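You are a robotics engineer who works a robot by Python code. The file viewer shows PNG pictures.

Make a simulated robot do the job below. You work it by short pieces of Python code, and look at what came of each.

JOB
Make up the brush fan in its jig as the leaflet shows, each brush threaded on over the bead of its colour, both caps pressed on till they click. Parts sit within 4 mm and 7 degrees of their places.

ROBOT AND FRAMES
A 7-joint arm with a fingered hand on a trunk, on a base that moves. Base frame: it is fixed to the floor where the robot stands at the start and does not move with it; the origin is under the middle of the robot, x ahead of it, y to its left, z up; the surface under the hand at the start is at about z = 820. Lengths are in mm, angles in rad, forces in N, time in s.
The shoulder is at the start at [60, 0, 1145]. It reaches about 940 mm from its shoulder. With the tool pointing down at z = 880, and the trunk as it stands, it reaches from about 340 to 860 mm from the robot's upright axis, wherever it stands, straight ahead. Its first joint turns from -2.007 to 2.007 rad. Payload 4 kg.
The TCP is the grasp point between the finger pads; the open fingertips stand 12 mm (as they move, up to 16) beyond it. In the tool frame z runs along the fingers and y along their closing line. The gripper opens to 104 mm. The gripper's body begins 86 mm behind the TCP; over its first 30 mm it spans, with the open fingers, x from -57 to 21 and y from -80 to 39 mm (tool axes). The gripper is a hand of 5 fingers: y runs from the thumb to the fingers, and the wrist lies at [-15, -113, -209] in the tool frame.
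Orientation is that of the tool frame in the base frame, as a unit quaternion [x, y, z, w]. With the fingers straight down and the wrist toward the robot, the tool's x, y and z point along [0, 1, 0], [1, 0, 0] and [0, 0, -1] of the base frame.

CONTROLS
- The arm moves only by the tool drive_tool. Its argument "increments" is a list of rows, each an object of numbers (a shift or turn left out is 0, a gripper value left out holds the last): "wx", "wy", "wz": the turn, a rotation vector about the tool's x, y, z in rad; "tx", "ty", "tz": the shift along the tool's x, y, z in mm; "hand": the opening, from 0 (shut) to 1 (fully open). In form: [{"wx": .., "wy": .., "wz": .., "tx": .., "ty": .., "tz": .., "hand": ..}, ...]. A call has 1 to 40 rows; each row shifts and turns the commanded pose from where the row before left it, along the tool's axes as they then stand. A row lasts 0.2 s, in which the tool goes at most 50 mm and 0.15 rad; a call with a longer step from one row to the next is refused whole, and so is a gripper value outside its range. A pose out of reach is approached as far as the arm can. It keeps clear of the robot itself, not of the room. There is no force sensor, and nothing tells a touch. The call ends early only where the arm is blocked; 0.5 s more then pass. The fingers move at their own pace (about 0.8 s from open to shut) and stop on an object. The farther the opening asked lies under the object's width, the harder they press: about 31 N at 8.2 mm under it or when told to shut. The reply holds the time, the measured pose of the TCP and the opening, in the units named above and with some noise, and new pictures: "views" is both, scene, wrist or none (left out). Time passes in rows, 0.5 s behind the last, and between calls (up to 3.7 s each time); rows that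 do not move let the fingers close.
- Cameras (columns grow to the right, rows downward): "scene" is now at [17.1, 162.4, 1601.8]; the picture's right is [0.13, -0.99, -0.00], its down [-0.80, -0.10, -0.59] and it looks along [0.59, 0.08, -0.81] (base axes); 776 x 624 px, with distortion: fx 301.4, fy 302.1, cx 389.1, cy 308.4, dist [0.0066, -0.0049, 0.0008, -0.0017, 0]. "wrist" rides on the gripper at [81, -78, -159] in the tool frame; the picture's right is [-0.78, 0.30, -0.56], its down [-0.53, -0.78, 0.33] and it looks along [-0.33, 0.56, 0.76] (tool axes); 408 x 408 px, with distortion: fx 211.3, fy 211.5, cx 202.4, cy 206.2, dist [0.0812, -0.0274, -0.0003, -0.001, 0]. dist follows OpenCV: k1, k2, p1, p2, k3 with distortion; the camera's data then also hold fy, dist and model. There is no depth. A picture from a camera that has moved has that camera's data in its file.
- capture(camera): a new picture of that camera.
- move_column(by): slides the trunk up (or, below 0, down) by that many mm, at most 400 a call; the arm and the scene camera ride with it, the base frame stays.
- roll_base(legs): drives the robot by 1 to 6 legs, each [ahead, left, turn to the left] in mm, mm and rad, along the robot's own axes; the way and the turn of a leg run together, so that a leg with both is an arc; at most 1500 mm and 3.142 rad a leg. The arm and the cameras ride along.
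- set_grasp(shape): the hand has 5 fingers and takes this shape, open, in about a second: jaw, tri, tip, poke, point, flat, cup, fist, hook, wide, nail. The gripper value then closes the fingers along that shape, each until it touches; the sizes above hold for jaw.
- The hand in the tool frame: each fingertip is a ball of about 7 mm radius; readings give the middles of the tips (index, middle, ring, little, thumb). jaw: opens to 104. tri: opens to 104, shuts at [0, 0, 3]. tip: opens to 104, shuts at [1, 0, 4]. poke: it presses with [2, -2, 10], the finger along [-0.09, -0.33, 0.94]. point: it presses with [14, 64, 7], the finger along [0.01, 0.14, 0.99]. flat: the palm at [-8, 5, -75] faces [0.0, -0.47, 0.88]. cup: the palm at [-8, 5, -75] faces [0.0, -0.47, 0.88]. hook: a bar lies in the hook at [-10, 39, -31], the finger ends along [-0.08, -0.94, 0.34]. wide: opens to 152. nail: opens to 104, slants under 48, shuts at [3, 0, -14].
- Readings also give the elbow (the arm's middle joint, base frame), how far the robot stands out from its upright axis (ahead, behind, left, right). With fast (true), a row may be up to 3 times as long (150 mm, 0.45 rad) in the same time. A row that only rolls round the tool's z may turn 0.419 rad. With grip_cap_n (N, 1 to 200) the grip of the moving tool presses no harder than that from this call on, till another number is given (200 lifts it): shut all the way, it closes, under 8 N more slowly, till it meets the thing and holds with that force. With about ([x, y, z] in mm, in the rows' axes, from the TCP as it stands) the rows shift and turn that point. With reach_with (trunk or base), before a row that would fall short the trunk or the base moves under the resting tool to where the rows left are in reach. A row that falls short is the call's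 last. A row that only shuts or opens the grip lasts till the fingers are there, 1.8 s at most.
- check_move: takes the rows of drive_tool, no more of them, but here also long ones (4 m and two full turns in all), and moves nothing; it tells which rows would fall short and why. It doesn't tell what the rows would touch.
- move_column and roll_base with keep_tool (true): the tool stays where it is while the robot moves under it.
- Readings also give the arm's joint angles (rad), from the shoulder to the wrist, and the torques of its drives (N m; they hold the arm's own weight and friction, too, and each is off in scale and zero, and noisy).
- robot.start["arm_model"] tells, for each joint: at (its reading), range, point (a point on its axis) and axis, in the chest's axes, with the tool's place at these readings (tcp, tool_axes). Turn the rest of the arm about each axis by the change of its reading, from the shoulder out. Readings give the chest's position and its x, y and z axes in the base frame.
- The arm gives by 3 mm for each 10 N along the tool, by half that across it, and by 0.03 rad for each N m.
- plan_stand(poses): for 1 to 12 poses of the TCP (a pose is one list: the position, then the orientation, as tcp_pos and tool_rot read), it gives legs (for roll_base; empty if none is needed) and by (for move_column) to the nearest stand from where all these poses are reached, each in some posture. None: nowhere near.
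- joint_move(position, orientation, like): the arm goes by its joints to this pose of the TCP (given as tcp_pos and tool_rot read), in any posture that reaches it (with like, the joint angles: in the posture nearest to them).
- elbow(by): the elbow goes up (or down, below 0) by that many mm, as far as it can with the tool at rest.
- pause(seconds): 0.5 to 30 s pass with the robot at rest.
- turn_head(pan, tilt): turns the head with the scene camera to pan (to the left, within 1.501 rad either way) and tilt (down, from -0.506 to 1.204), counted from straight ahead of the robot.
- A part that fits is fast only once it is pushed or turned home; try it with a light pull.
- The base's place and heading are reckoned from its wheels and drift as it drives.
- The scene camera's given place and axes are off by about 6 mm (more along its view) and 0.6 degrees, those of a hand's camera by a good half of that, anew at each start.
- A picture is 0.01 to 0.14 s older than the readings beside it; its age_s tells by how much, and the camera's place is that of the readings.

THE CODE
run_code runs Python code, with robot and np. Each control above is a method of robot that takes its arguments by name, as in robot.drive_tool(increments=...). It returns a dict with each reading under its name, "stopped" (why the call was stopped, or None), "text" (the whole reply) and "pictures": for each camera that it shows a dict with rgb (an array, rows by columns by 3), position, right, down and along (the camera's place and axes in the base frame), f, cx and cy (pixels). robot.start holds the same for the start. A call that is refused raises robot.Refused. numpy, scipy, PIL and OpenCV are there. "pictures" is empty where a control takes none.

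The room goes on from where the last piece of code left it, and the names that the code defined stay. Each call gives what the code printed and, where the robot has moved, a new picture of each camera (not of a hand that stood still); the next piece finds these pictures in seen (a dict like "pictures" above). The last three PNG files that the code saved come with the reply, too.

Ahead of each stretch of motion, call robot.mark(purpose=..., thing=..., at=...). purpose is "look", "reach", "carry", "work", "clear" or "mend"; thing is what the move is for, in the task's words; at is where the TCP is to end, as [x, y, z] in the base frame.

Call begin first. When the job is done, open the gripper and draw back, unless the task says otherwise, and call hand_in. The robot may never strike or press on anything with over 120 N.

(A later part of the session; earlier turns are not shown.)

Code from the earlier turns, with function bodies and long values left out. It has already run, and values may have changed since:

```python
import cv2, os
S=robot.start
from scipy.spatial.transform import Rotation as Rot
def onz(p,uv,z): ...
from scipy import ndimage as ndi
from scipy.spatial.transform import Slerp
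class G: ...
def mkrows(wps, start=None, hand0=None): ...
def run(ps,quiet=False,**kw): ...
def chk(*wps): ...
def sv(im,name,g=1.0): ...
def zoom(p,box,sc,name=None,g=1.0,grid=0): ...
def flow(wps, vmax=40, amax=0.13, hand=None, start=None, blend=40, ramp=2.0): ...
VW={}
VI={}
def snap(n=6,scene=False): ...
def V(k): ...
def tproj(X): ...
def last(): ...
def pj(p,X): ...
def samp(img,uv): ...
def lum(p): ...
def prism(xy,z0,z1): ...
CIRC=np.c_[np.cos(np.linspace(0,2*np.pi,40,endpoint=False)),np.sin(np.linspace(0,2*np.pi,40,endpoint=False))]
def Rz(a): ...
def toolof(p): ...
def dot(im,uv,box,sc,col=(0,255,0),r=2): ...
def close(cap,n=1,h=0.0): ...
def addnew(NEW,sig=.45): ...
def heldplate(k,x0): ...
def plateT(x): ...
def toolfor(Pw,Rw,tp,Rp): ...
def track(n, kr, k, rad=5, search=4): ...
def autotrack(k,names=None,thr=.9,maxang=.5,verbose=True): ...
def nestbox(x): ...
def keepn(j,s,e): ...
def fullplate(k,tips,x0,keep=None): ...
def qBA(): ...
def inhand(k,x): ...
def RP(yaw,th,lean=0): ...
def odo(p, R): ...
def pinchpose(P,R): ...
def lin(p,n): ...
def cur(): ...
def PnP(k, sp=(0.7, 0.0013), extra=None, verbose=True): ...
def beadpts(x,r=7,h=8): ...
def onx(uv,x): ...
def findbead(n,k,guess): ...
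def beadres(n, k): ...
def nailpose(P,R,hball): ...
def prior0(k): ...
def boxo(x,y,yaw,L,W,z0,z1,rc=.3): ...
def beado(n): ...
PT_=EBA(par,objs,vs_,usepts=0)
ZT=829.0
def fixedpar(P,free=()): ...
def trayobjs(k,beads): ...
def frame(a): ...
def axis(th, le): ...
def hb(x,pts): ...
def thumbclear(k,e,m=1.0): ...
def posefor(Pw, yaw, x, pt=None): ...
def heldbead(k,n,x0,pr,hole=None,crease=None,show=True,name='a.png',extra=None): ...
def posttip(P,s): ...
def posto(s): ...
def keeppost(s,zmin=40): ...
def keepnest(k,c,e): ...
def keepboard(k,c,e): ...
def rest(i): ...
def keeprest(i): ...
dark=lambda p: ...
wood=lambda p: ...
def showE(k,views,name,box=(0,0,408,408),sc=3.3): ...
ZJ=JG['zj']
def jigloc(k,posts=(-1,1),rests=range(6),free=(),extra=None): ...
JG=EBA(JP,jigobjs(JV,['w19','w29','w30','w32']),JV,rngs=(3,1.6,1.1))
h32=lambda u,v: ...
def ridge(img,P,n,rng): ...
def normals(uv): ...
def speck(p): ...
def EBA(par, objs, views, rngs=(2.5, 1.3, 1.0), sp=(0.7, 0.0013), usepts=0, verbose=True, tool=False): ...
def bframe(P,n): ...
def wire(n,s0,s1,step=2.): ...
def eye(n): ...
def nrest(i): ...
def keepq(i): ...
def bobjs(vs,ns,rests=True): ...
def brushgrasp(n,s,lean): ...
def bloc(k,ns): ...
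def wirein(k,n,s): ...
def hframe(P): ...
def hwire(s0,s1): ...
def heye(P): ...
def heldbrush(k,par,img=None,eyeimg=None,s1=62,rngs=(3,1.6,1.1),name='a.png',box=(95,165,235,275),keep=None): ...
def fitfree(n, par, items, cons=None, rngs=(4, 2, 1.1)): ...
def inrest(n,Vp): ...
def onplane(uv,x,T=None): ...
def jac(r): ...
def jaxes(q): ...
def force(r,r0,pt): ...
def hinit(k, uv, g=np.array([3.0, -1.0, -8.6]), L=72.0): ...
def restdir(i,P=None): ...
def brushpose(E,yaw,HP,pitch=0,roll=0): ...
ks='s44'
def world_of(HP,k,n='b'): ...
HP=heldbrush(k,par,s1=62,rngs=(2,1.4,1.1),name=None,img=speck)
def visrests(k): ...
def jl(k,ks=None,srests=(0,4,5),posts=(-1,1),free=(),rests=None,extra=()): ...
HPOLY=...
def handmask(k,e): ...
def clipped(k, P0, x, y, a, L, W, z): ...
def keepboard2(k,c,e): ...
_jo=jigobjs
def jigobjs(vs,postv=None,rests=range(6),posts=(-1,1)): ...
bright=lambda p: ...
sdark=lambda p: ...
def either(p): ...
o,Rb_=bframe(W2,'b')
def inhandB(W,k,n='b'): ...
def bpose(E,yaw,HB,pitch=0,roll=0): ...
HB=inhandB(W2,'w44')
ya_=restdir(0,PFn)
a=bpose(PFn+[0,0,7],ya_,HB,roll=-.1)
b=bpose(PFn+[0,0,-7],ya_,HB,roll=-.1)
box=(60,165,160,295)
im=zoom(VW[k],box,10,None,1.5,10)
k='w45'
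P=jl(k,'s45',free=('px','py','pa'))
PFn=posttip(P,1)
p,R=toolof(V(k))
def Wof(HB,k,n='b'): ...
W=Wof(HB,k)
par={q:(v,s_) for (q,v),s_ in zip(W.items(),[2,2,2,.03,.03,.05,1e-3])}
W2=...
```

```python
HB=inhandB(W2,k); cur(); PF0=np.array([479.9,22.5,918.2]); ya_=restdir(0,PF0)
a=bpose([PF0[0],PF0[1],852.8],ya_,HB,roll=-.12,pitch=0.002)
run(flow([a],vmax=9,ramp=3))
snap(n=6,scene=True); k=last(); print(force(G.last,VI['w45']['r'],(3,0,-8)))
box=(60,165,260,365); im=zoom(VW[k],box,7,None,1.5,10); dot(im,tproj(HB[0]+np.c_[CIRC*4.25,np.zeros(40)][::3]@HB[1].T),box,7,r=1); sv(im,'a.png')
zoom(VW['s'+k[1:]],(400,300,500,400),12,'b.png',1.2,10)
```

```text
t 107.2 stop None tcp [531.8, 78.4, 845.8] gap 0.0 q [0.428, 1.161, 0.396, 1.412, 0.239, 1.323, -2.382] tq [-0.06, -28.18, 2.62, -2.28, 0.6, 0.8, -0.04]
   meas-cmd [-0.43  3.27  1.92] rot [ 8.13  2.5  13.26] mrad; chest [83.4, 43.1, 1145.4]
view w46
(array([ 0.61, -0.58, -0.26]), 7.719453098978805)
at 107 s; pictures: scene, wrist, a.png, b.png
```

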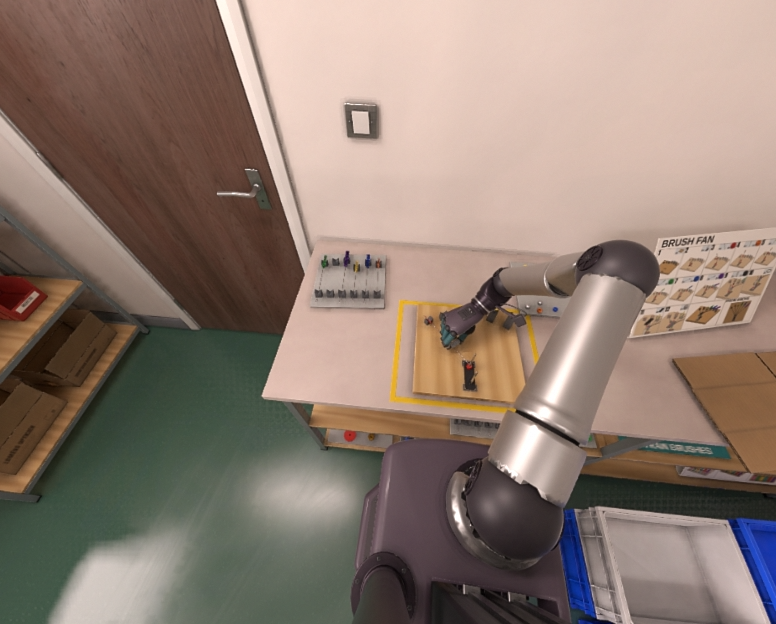

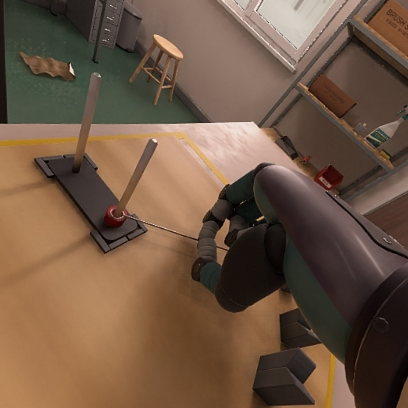

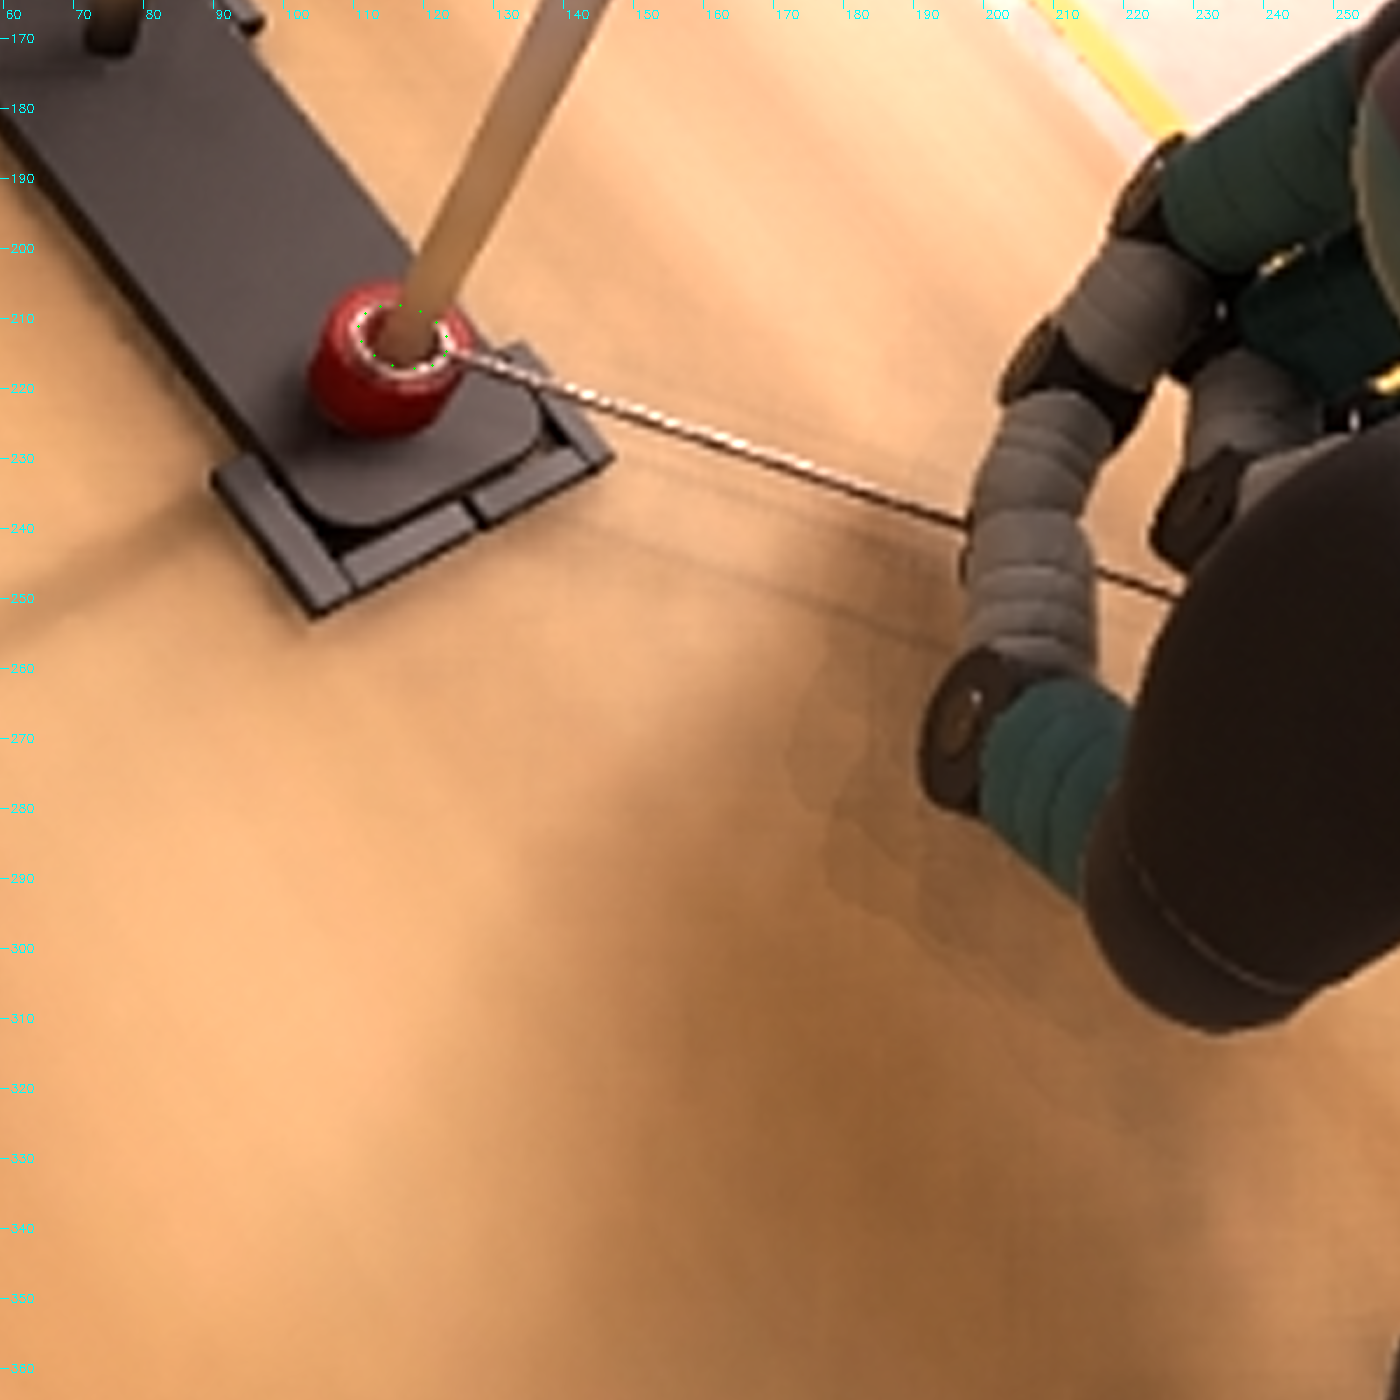

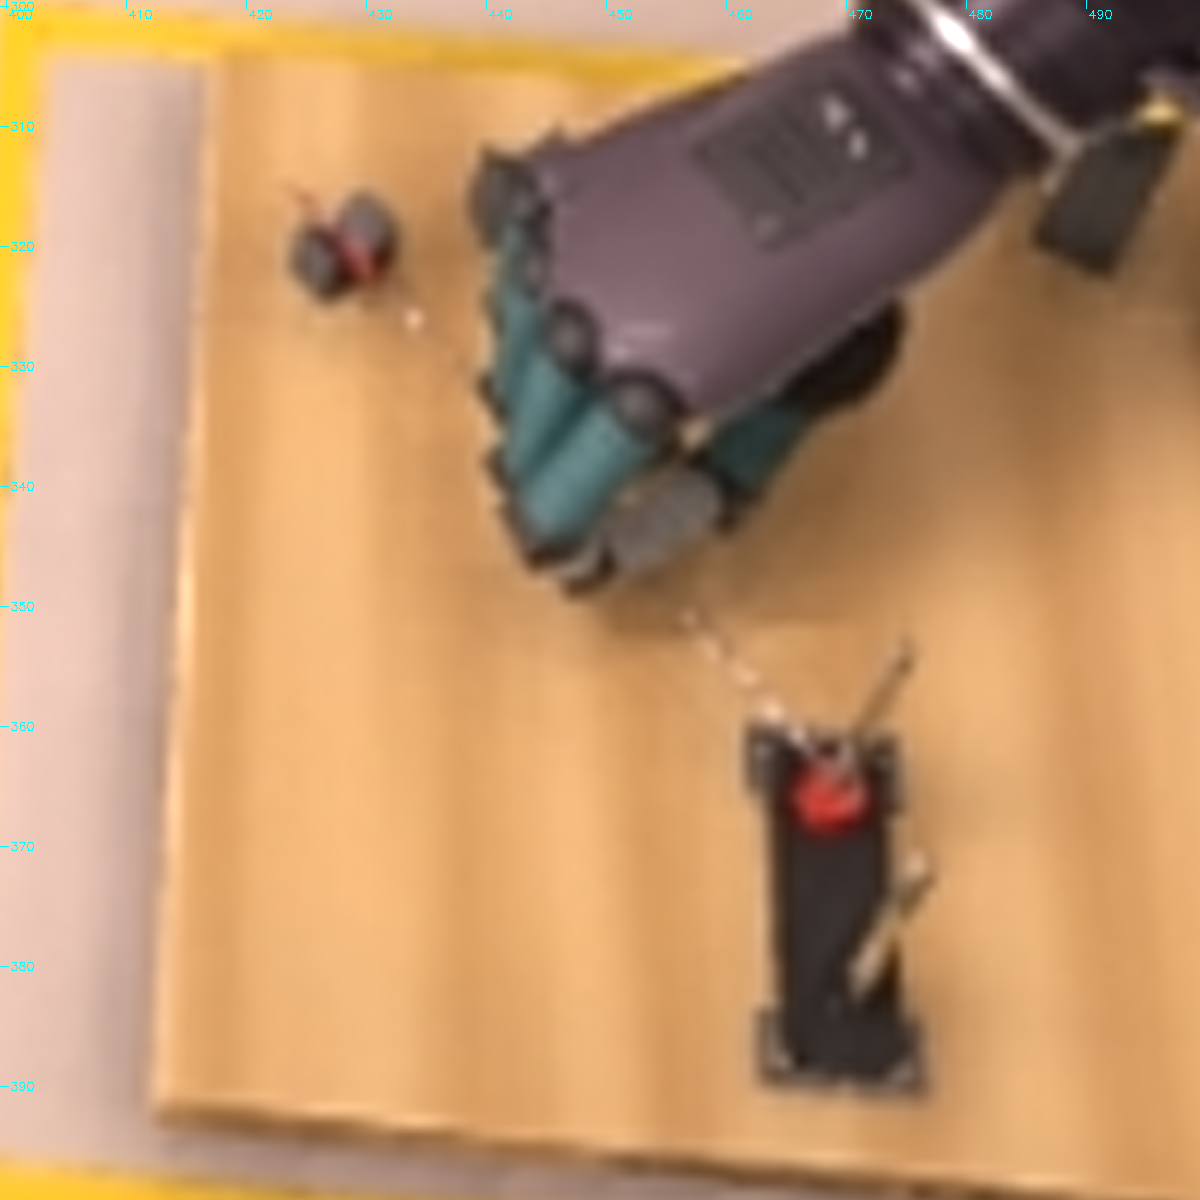

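```python
print({n:round(float(v),2) for n,v in PT_.items()})
k='w46'; P=jl(k,'s46',free=('px','py','pa'),rests=[2,3]); PFn=posttip(P,1); print(PFn); p,R=toolof(V(k)); print('eye',p+R@HB[0]); cur()
B0=np.array([PT_['orangex'],PT_['orangey'],833.]); Rg=RP(np.radians(31),np.radians(3)); qg=nailpose(B0,Rg,ZT+9)
print(qg); chk((qg+[0,0,100],Rg),(qg,Rg))
Rj=RP(np.radians(42),0,np.radians(10)); chk((PFn+[0,0,20],Rj),(PFn+[0,0,-20],Rj))
```

```text
{'zt': 828.75, 'bias': 0.03, 'r': 6.95, 'h': 8.25, 'tx': 818.4, 'ty': -198.54, 'ta': 1.42, 'tL': 76.98, 'tW': 25.68, 'tt': 4.76, 'yellowx': 901.7, 'yellowy': -188.27, 'bluex': 723.88, 'bluey': -258.44, 'purplex': 715.3, 'purpley': -298.9, 'orangex': 712.41, 'orangey': -206.94, 'red0x': 892.17, 'red0y': -300.23, 'redx': 889.65, 'redy': -301.28, 'greenx': 919.94, 'greeny': -342.68}
rests [2, 3] tcp [531.7   74.93 845.02] -cmd [-0.53 -0.19  1.14] dv [ 1.13 -0.94  0.6  -2.22  1.63  1.63] {'px': np.float64(1.787), 'py': np.float64(-1.376), 'pa': np.float64(-0.009)}
[481.19  21.04 918.2 ]
eye [480.12  21.57 853.9 ]
[ 714.69 -209.18  824.35]
every row is in reach
fingertips at the last pose, as now bent (base frame): [[712.0, -202.0, 837.0], [715.0, -214.0, 878.0], [721.0, -229.0, 886.0], [726.0, -240.0, 892.0], [708.0, -208.0, 838.0]]
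every row is in reach
fingertips at the last pose, as now bent (base frame): [[477.0, 26.0, 912.0], [478.0, 7.0, 952.0], [486.0, -7.0, 958.0], [493.0, -17.0, 963.0], [474.0, 19.0, 912.0]]
at 107 s; pictures: scene, wrist
```

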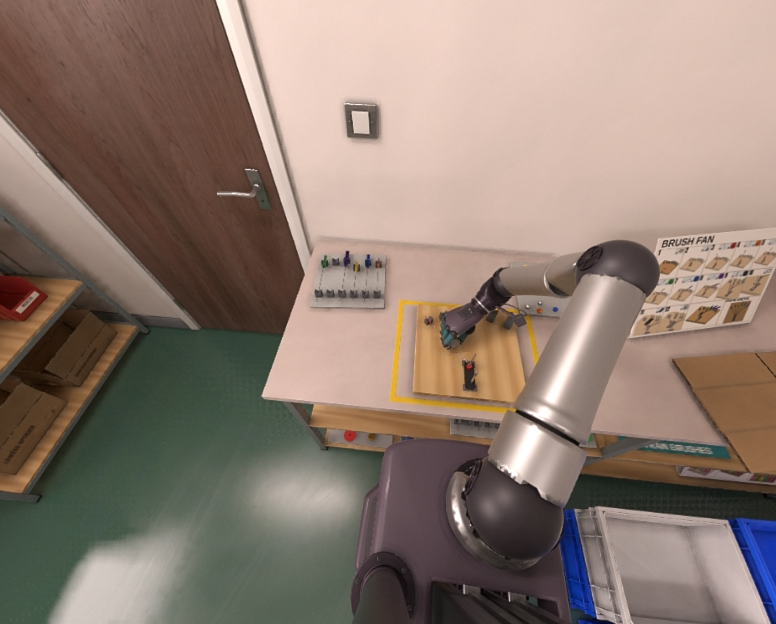

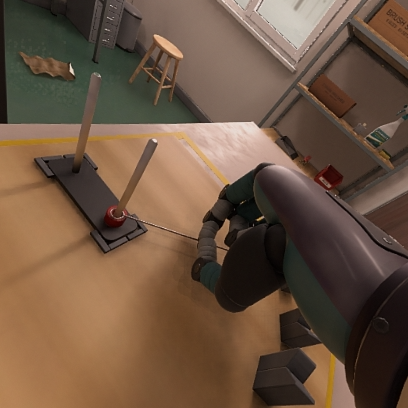

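```python
p0=G.cp.copy(); R0_=G.cR.copy()
robot.mark(purpose='clear',thing='red brush',at=[float(v) for v in p0+[0,0,45]])
run([(p0+[0,0,-2.],R0_,0.),(p0+[0,0,-2.],R0_,0.22)]+flow([(p0+[0,0,45],None)],vmax=16,hand=.22,start=(p0+[0,0,-2.],R0_)))
snap(n=6,scene=True); k=last()
zoom(VW[k],(50,165,290,365),6,'a.png',1.5,10)
zoom(VW['s'+k[1:]],(400,300,500,400),12,'b.png',1.2,10)
```

```text
t 109.6 stop None tcp [532.1, 77.9, 889.1] gap 23.1 q [0.45, 1.066, 0.424, 1.45, 0.255, 1.377, -2.353] tq [0.15, -28.67, 2.75, -2.79, 0.75, 0.96, 0.08]
   meas-cmd [ 0.4   2.97 -0.92] rot [11.77  1.49 -0.31] mrad; chest [83.3, 43.1, 1145.4]
view w47
at 110 s; pictures: scene, wrist, a.png, b.png
```

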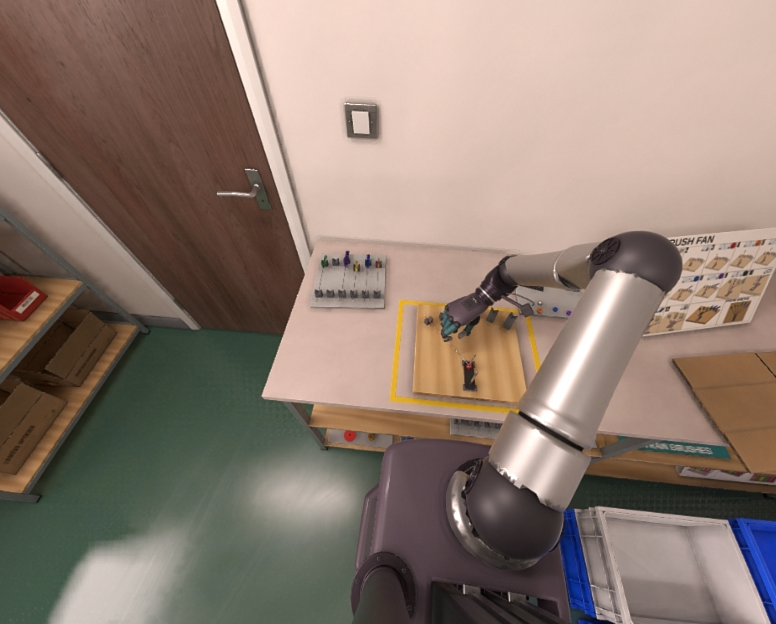

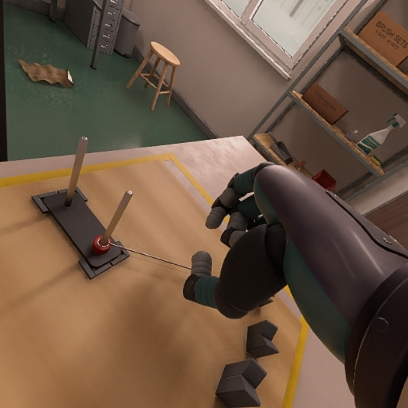

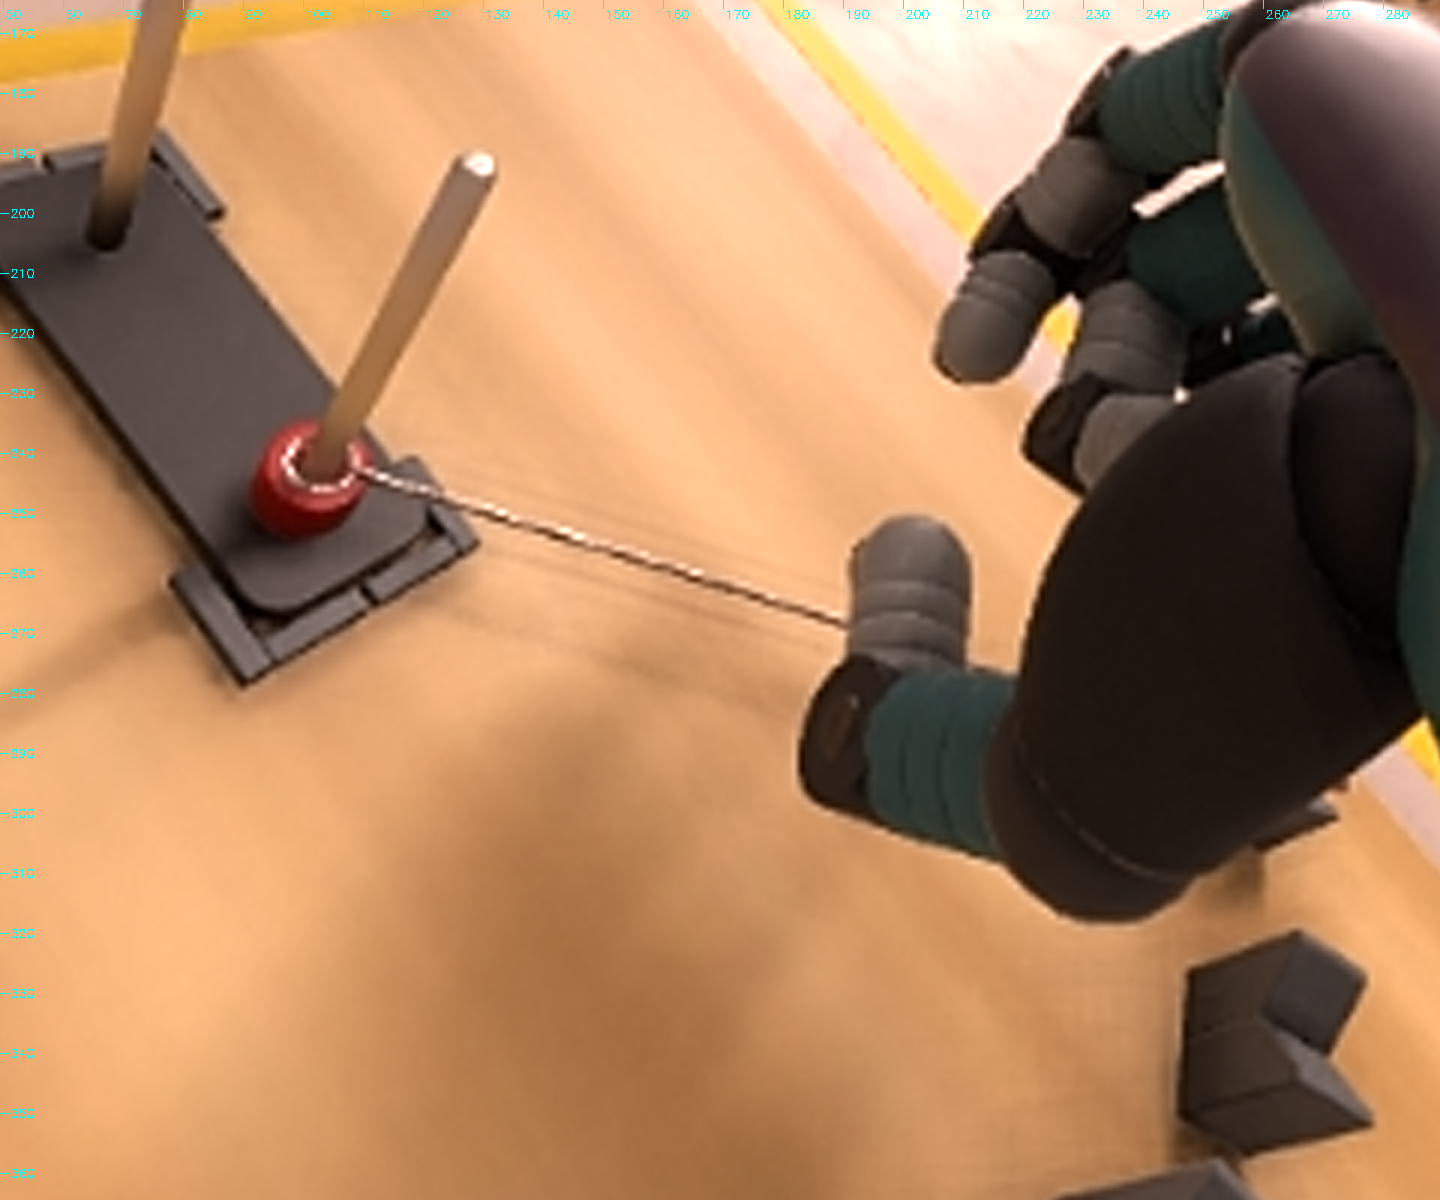

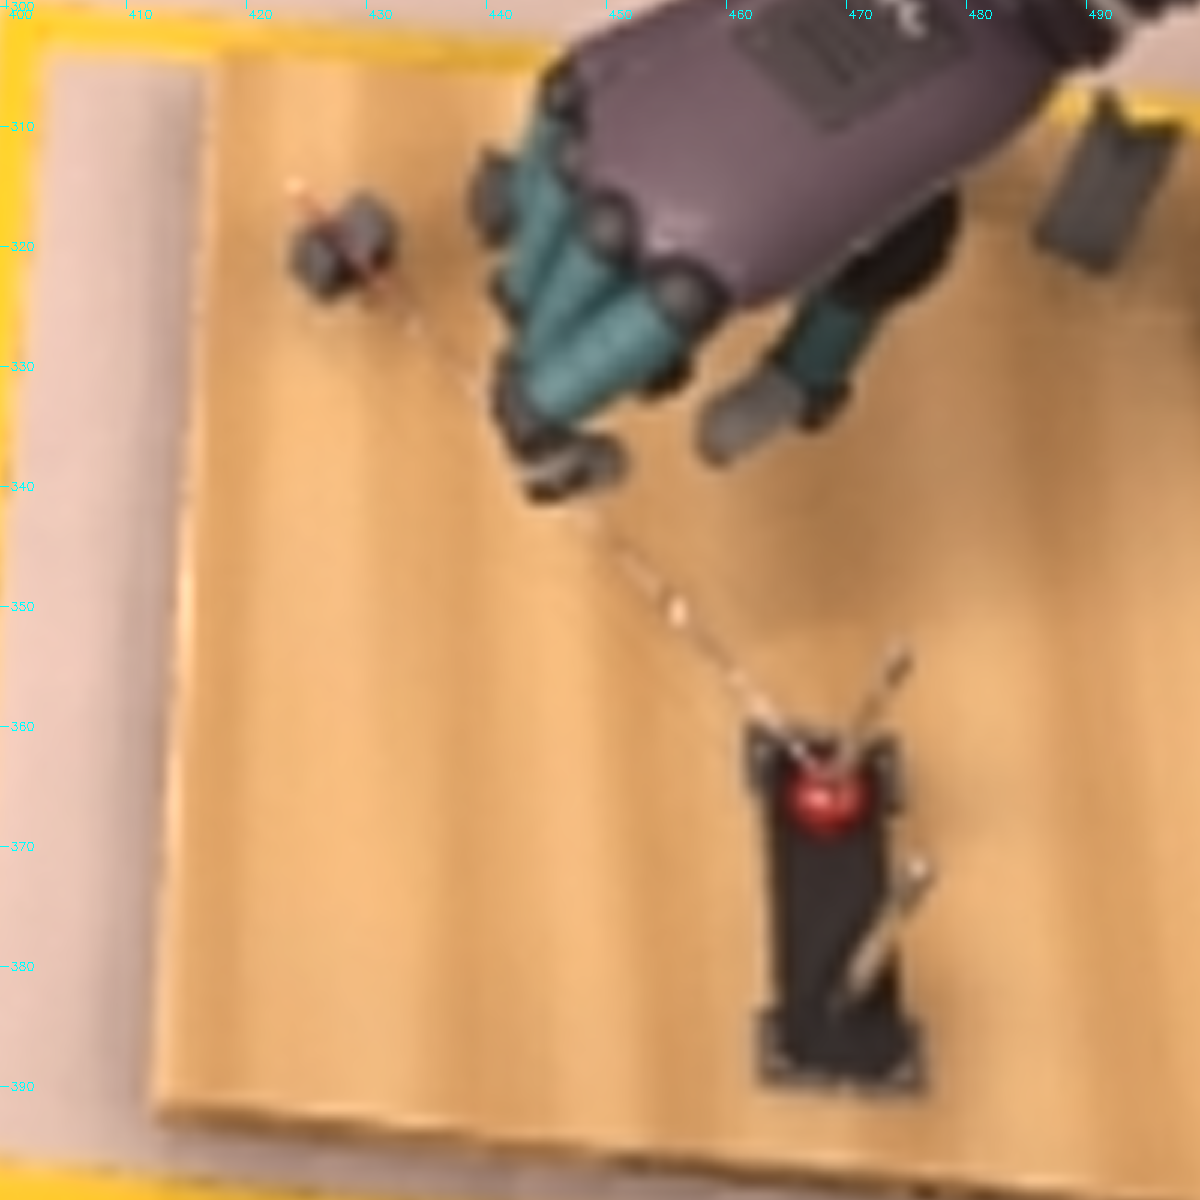

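```python
P=jl('w47','s47',free=('px','py','pa')); print(posttip(P,1),posttip(P,-1)); JP47=P; cur()
B0=np.array([PT_['orangex'],PT_['orangey'],833.]); Rg=RP(np.radians(31),np.radians(3)); qg=nailpose(B0,Rg,ZT+9)
robot.mark(purpose='reach',thing='orange bead',at=[float(v) for v in qg])
p0=G.cp.copy(); Rm=Slerp([0,1],Rot.from_matrix([G.cR,Rg]))
run(flow([(p0+[15,-5,50],Rm(.1).as_matrix()),([700,-190,935],Rm(.85).as_matrix()),(qg+[0,0,50],Rg),(qg+[0,0,16],Rg)],vmax=42,amax=.14,hand=.24,blend=30))
snap(n=6,scene=True); k=last()
zoom(VW[k],(0,0,408,408),3.4,'a.png',1.4,20)
```

```text
rests [1] tcp [531.31  75.17 889.45] -cmd [-0.39  0.24 -0.57] dv [-0.05  0.1   1.76 -9.55 -1.23  2.26] {'px': np.float64(1.211), 'py': np.float64(-0.453), 'pa': np.float64(-0.004)}
[480.61  22.08 918.2 ] [430.57  20.7  918.2 ]
t 113.1 stop None tcp [715.0, -209.0, 837.8] gap 24.7 q [0.688, 1.152, 0.18, 1.19, 0.747, 0.637, -1.765] tq [0.38, -32.31, 1.79, -4.75, 0.59, 0.04, -0.03]
   meas-cmd [ 0.31  0.18 -2.55] rot [12.26  1.75 -1.23] mrad; chest [83.3, 41.5, 1144.9]
view w48
at 113 s; pictures: scene, wrist, a.png
```

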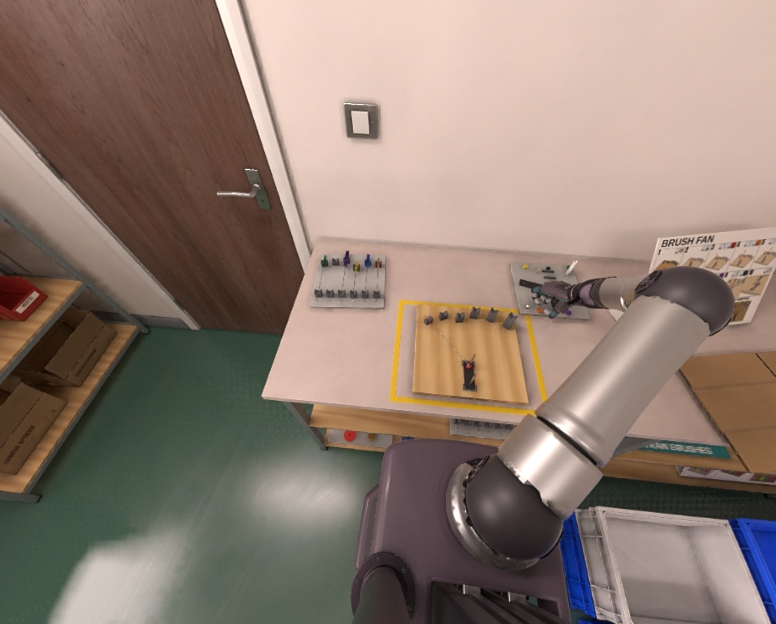

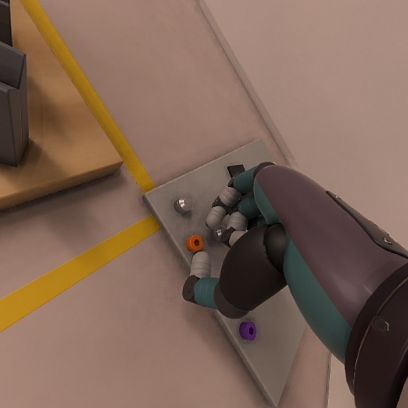

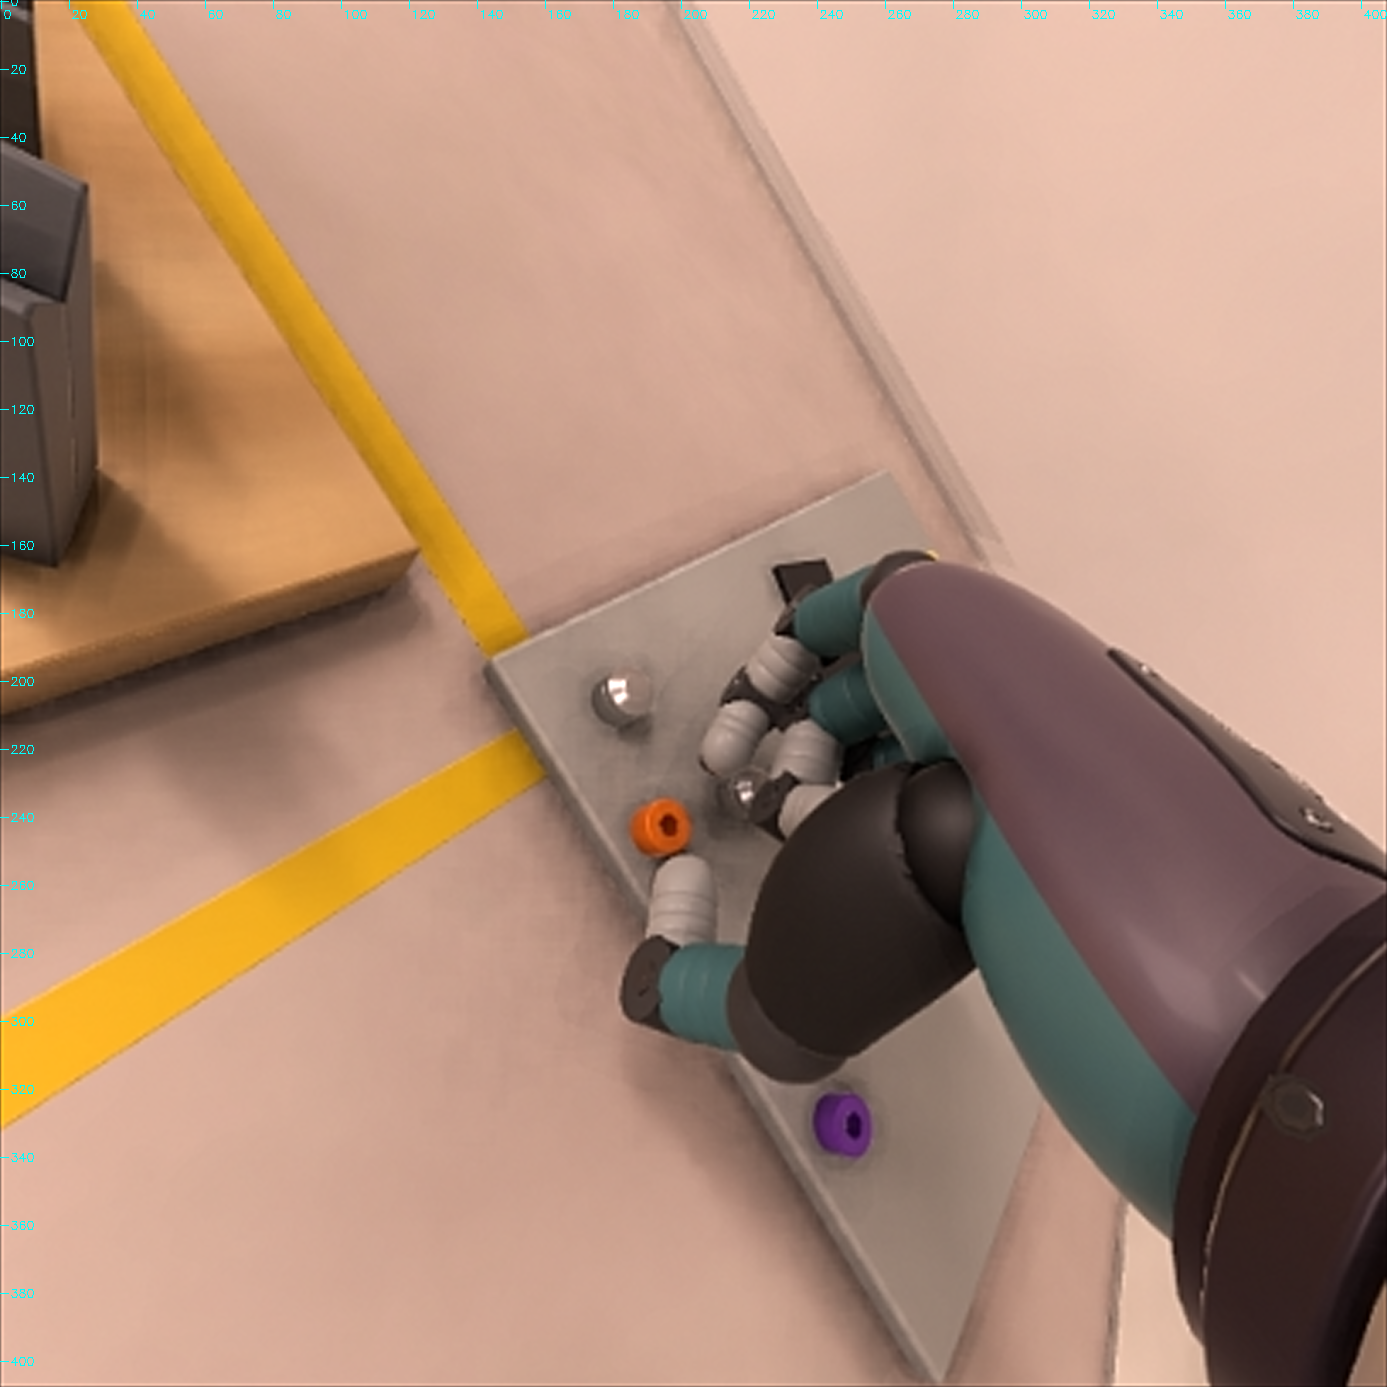

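```python
k='w48'
EBA(fixedpar(PT_),trayobjs(k,['orange','purple']),[k],verbose=True); p,R=toolof(V(k))
print('tray corners',onz(V(k),np.array([[145.5,193.3],[277.5,405.5],[261,138.7]]),ZT))
print('bead in tool',R.T@(B0-p), 'tips',[p+R@np.array(x) for x in G.last['fingertips']][::4])
print('caps',onz(V(k),np.array([[182.5,205.],[219,234.5]]),ZT+7))
box=(165,185,235,265); im=zoom(VW[k],box,16,None,1.5,10); dot(im,pj(V(k),prism(CIRC*7,-4,4)+B0),box,16,r=1); sv(im,'a.png')
```

```text
{}
w48 dv [ 1.29 -0.29 -0.42 -0.76  2.55  0.41] [ 714.45 -209.98  837.38]
tray corners [[ 697.9  -147.94  829.  ]
 [ 705.92 -365.28  829.  ]
 [ 920.75 -141.91  829.  ]]
bead in tool [ 3.83 -0.2   4.24] tips [array([ 729.83, -197.96,  851.14]), array([ 695.37, -217.88,  852.34])]
caps [[ 720.32 -172.15  836.  ]
 [ 740.68 -214.64  836.  ]]
at 113 s; pictures: a.png
```

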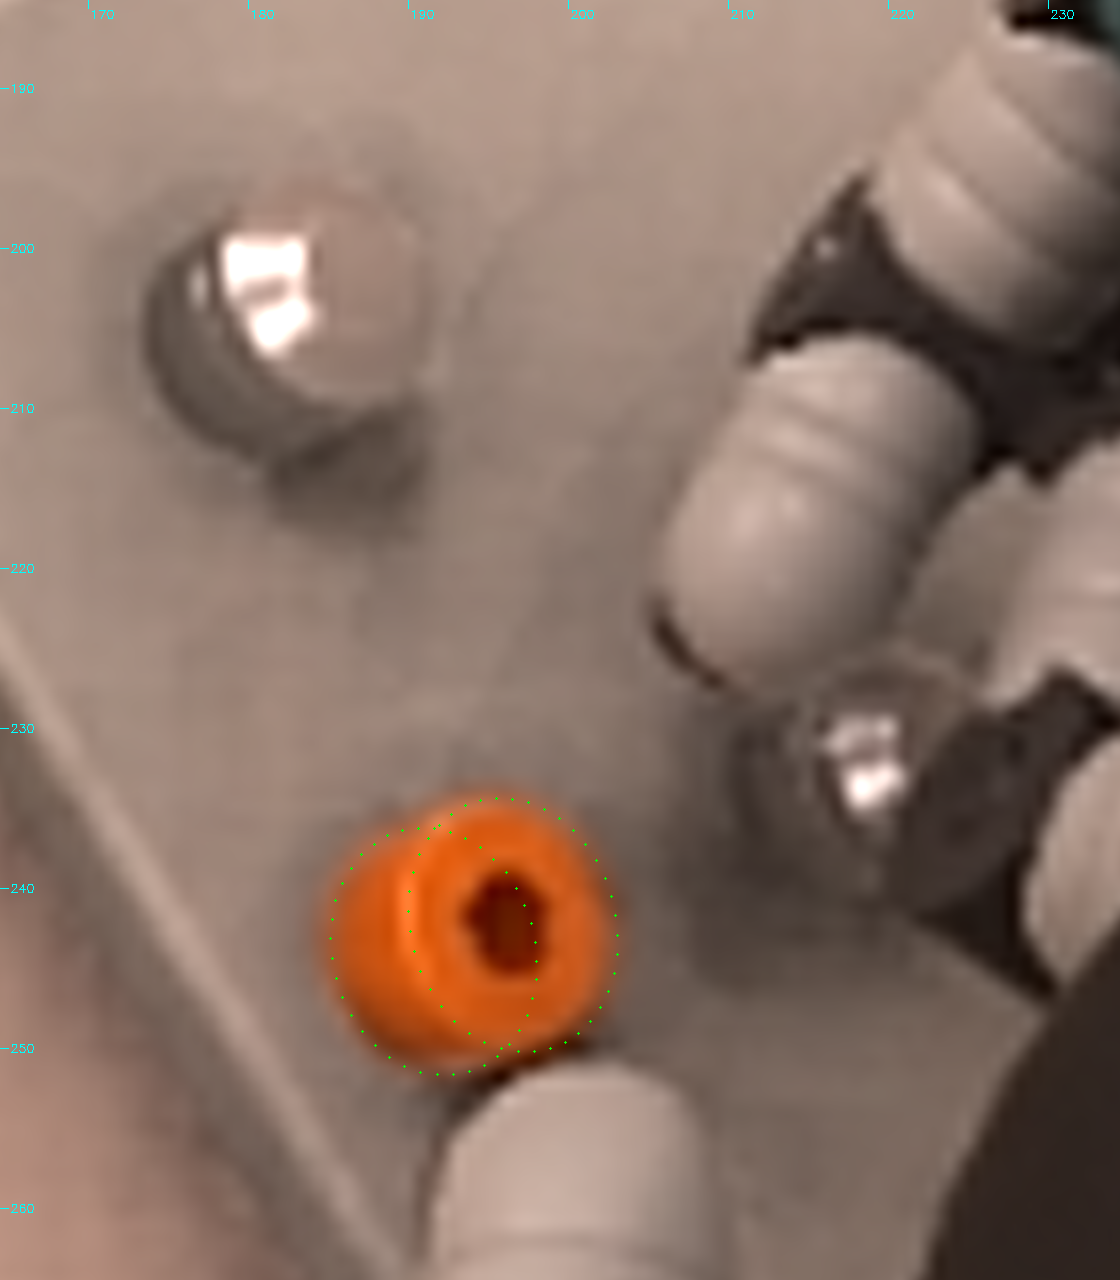

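```python
cur(); NP=np.array([3.0,-0.5,-8.5]); qg=nailpose(B0,Rg,ZT+9.5); r0=G.last
run(flow([(qg,Rg)],vmax=6,ramp=1.5)); print(force(G.last,r0,(3,0,-6)),G.last['fingertips'][::4])
close(4)
robot.mark(purpose='carry',thing='orange bead',at=[480.,22.,905.])
run(flow([(qg+[0,0,24],None)],vmax=8,ramp=1.5)); print(G.last['fingertips'][::4])
snap(n=6); k=last()
box=(165,195,245,285); zoom(VW[k],box,14,'a.png',1.5,10)
```

```text
t 114.5 stop None tcp [716.2, -207.4, 826.0] gap 24.7 q [0.693, 1.175, 0.195, 1.192, 0.75, 0.6, -1.794] tq [-0.09, -32.39, 1.8, -4.82, 0.52, 0.09, 0.0]
   meas-cmd [1.59 2.23 1.15] rot [-1.58 -6.49 -1.23] mrad; chest [83.3, 41.6, 1144.8]
(array([ 0.12, -0.19, -0.03]), 1.1556228250445777) [[1.9, 19.4, -13.8], [2.4, -20.4, -15.1]]
t 116.2 stop None tcp [715.8, -208.3, 826.6] gap 8.0 q [0.693, 1.173, 0.195, 1.192, 0.75, 0.6, -1.792] tq [-0.22, -31.33, 1.49, -4.14, 0.35, 0.15, 0.03]
   meas-cmd [1.19 1.33 1.75] rot [-1.58 -6.49 -1.23] mrad; chest [83.1, 41.6, 1144.9]
[[4.3, 9.9, -12.6], [-8.2, -4.1, -54.0], [-24.6, -7.1, -61.8], [-36.1, -7.1, -66.9], [3.3, -13.1, -15.3]]
t 117.6 stop None tcp [715.8, -207.6, 849.0] gap 7.6 q [0.691, 1.122, 0.188, 1.216, 0.742, 0.62, -1.765] tq [-0.29, -33.23, 1.36, -4.73, 0.43, 0.19, 0.09]
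   meas-cmd [1.19 2.03 0.15] rot [-2.6  -8.29 -2.19] mrad; chest [83.3, 41.6, 1144.8]
[[4.3, 9.9, -12.6], [3.3, -13.1, -15.3]]
view w49
at 118 s; pictures: scene, wrist, a.png
```

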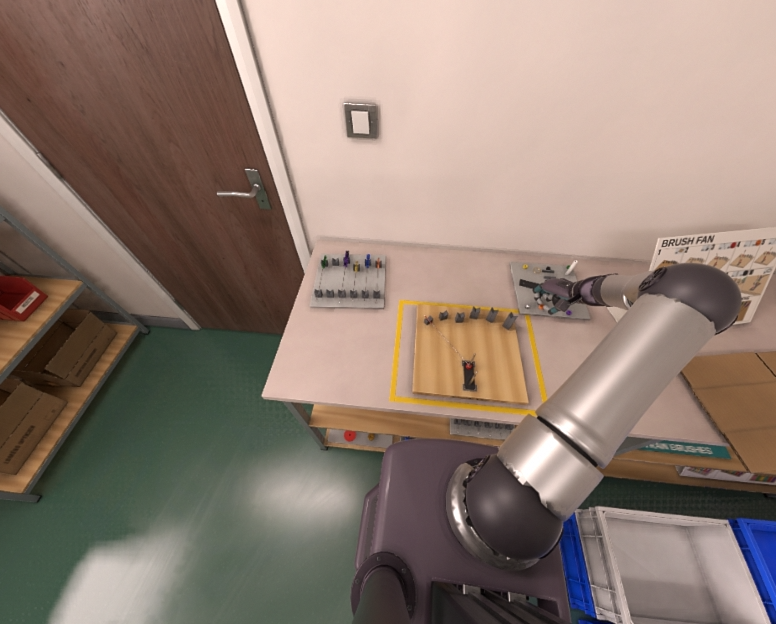

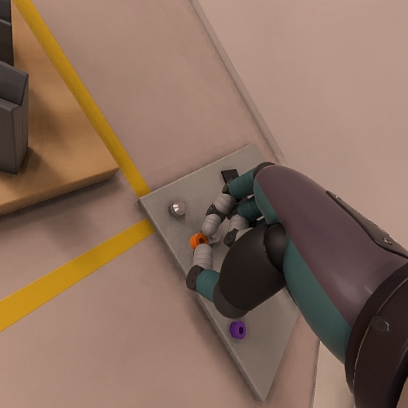

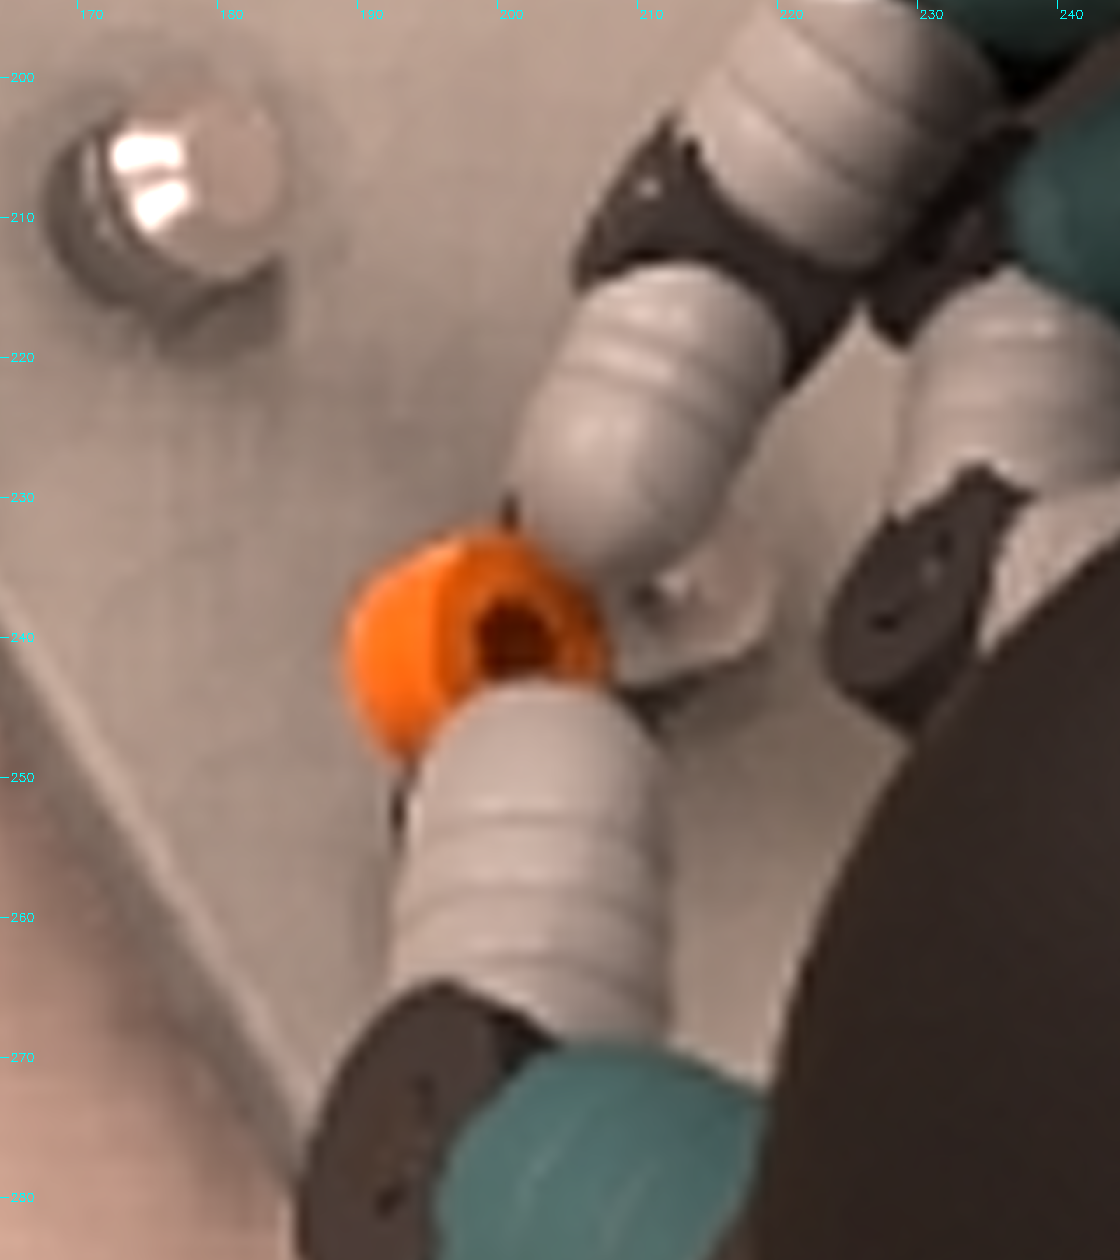

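```python
def holec(k,guess,r=4.5):
    im=VW[k]['rgbf'].max(2); box=(guess[0]-r,guess[1]-r,guess[0]+r,guess[1]+r); sc=8
    a,b=np.meshgrid(np.arange(box[0],box[2],1/sc),np.arange(box[1],box[3],1/sc)); v=samp(im,np.stack([a,b],-1))
    lo=np.percentile(v,6); hi=np.percentile(v[np.hypot(a-guess[0],b-guess[1])>r-1],40); m=v<(lo+hi)/2
    lab,n=ndi.label(m); i=lab[np.unravel_index(np.argmin(v+5*np.hypot(a-guess[0],b-guess[1])),v.shape)]; m=lab==i
    return np.array([a[m].mean(),b[m].mean()]),m.sum()/sc/sc
hc,ar=holec(k,(201.3,240.4)); print(hc,ar)
xb=heldbead(k,'orange',[4,-1,-6.5,.05,-.05],np.array([2,2,1.0,.2,.2]),hole=hc)
```

```text
[201.51 240.45] 26.21875
box (184, 227, 214, 257)
bead in hand [ 4.86 -2.32 -6.53] pitch,lean deg [-2.85  1.85]
at 118 s; pictures: a.png
```

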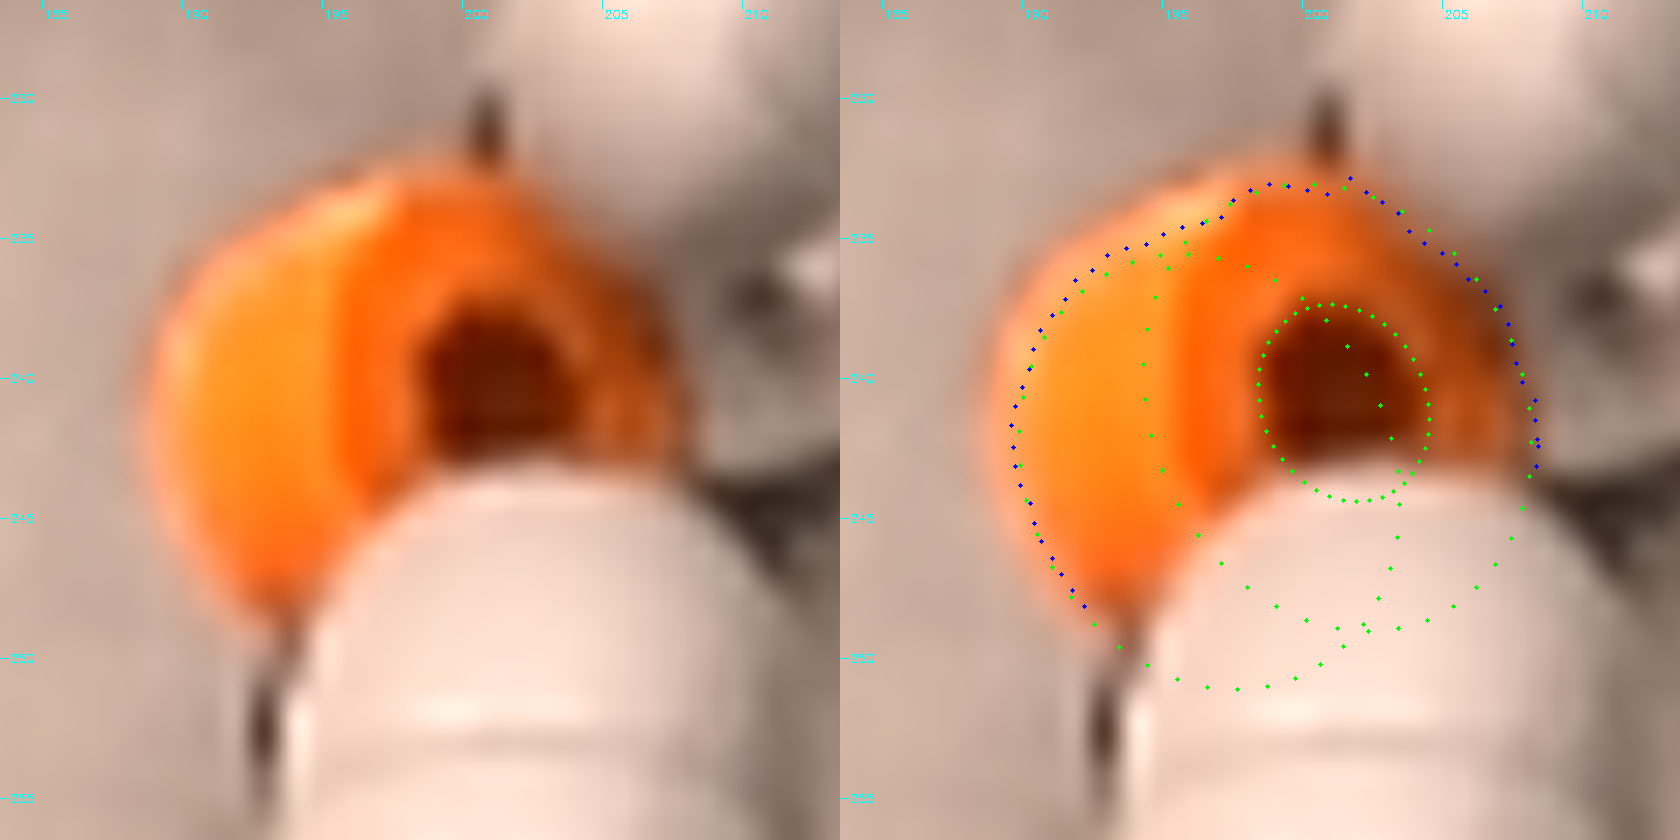

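```python
JG.update({n:JP47[n] for n in ('px','py','pa')}); PFn=posttip(JG,1); print(PFn)
EBA(fixedpar(PT_),trayobjs(k,['purple']),[k],verbose=False)
qh,Rh_=posefor(PFn+[0,0,15],np.radians(55),xb); p0=G.cp.copy(); Rm=Slerp([0,1],Rot.from_matrix([G.cR,Rh_]))
run(flow([(p0+[0,0,60],None),([670,-165,945],Rm(.2).as_matrix()),(qh+[20,-20,22],Rh_),(qh,Rh_)],vmax=38,blend=28,ramp=2.5))
snap(n=6,scene=True); k=last(); print(G.last['fingertips'][::4])
zoom(VW[k],(0,0,408,408),3.4,'b.png',1.4,20)
hc,ar=holec(k,hc); print(hc,ar)
xb=heldbead(k,'orange',xb,np.array([2,2,1.0,.2,.2]),hole=hc)
```

```text
[480.61  22.08 918.2 ]
t 120.6 stop None tcp [484.0, 24.3, 925.2] gap 7.6 q [0.841, 0.578, 0.48, 2.187, 0.922, 0.534, -2.215] tq [0.23, -16.73, 1.92, -2.26, 0.43, 0.49, -0.03]
   meas-cmd [-1.78  2.74 -1.31] rot [-5.25 -4.41  0.65] mrad; chest [82.9, 43.2, 1145.7]
view w50
[[4.3, 9.9, -12.6], [3.3, -13.1, -15.3]]
[202.68 239.67] 41.109375
box (184, 227, 214, 257)
bead in hand [ 5.51 -3.01 -7.94] pitch,lean deg [ 4.31 11.2 ]
at 121 s; pictures: scene, wrist, b.png, a.png
```

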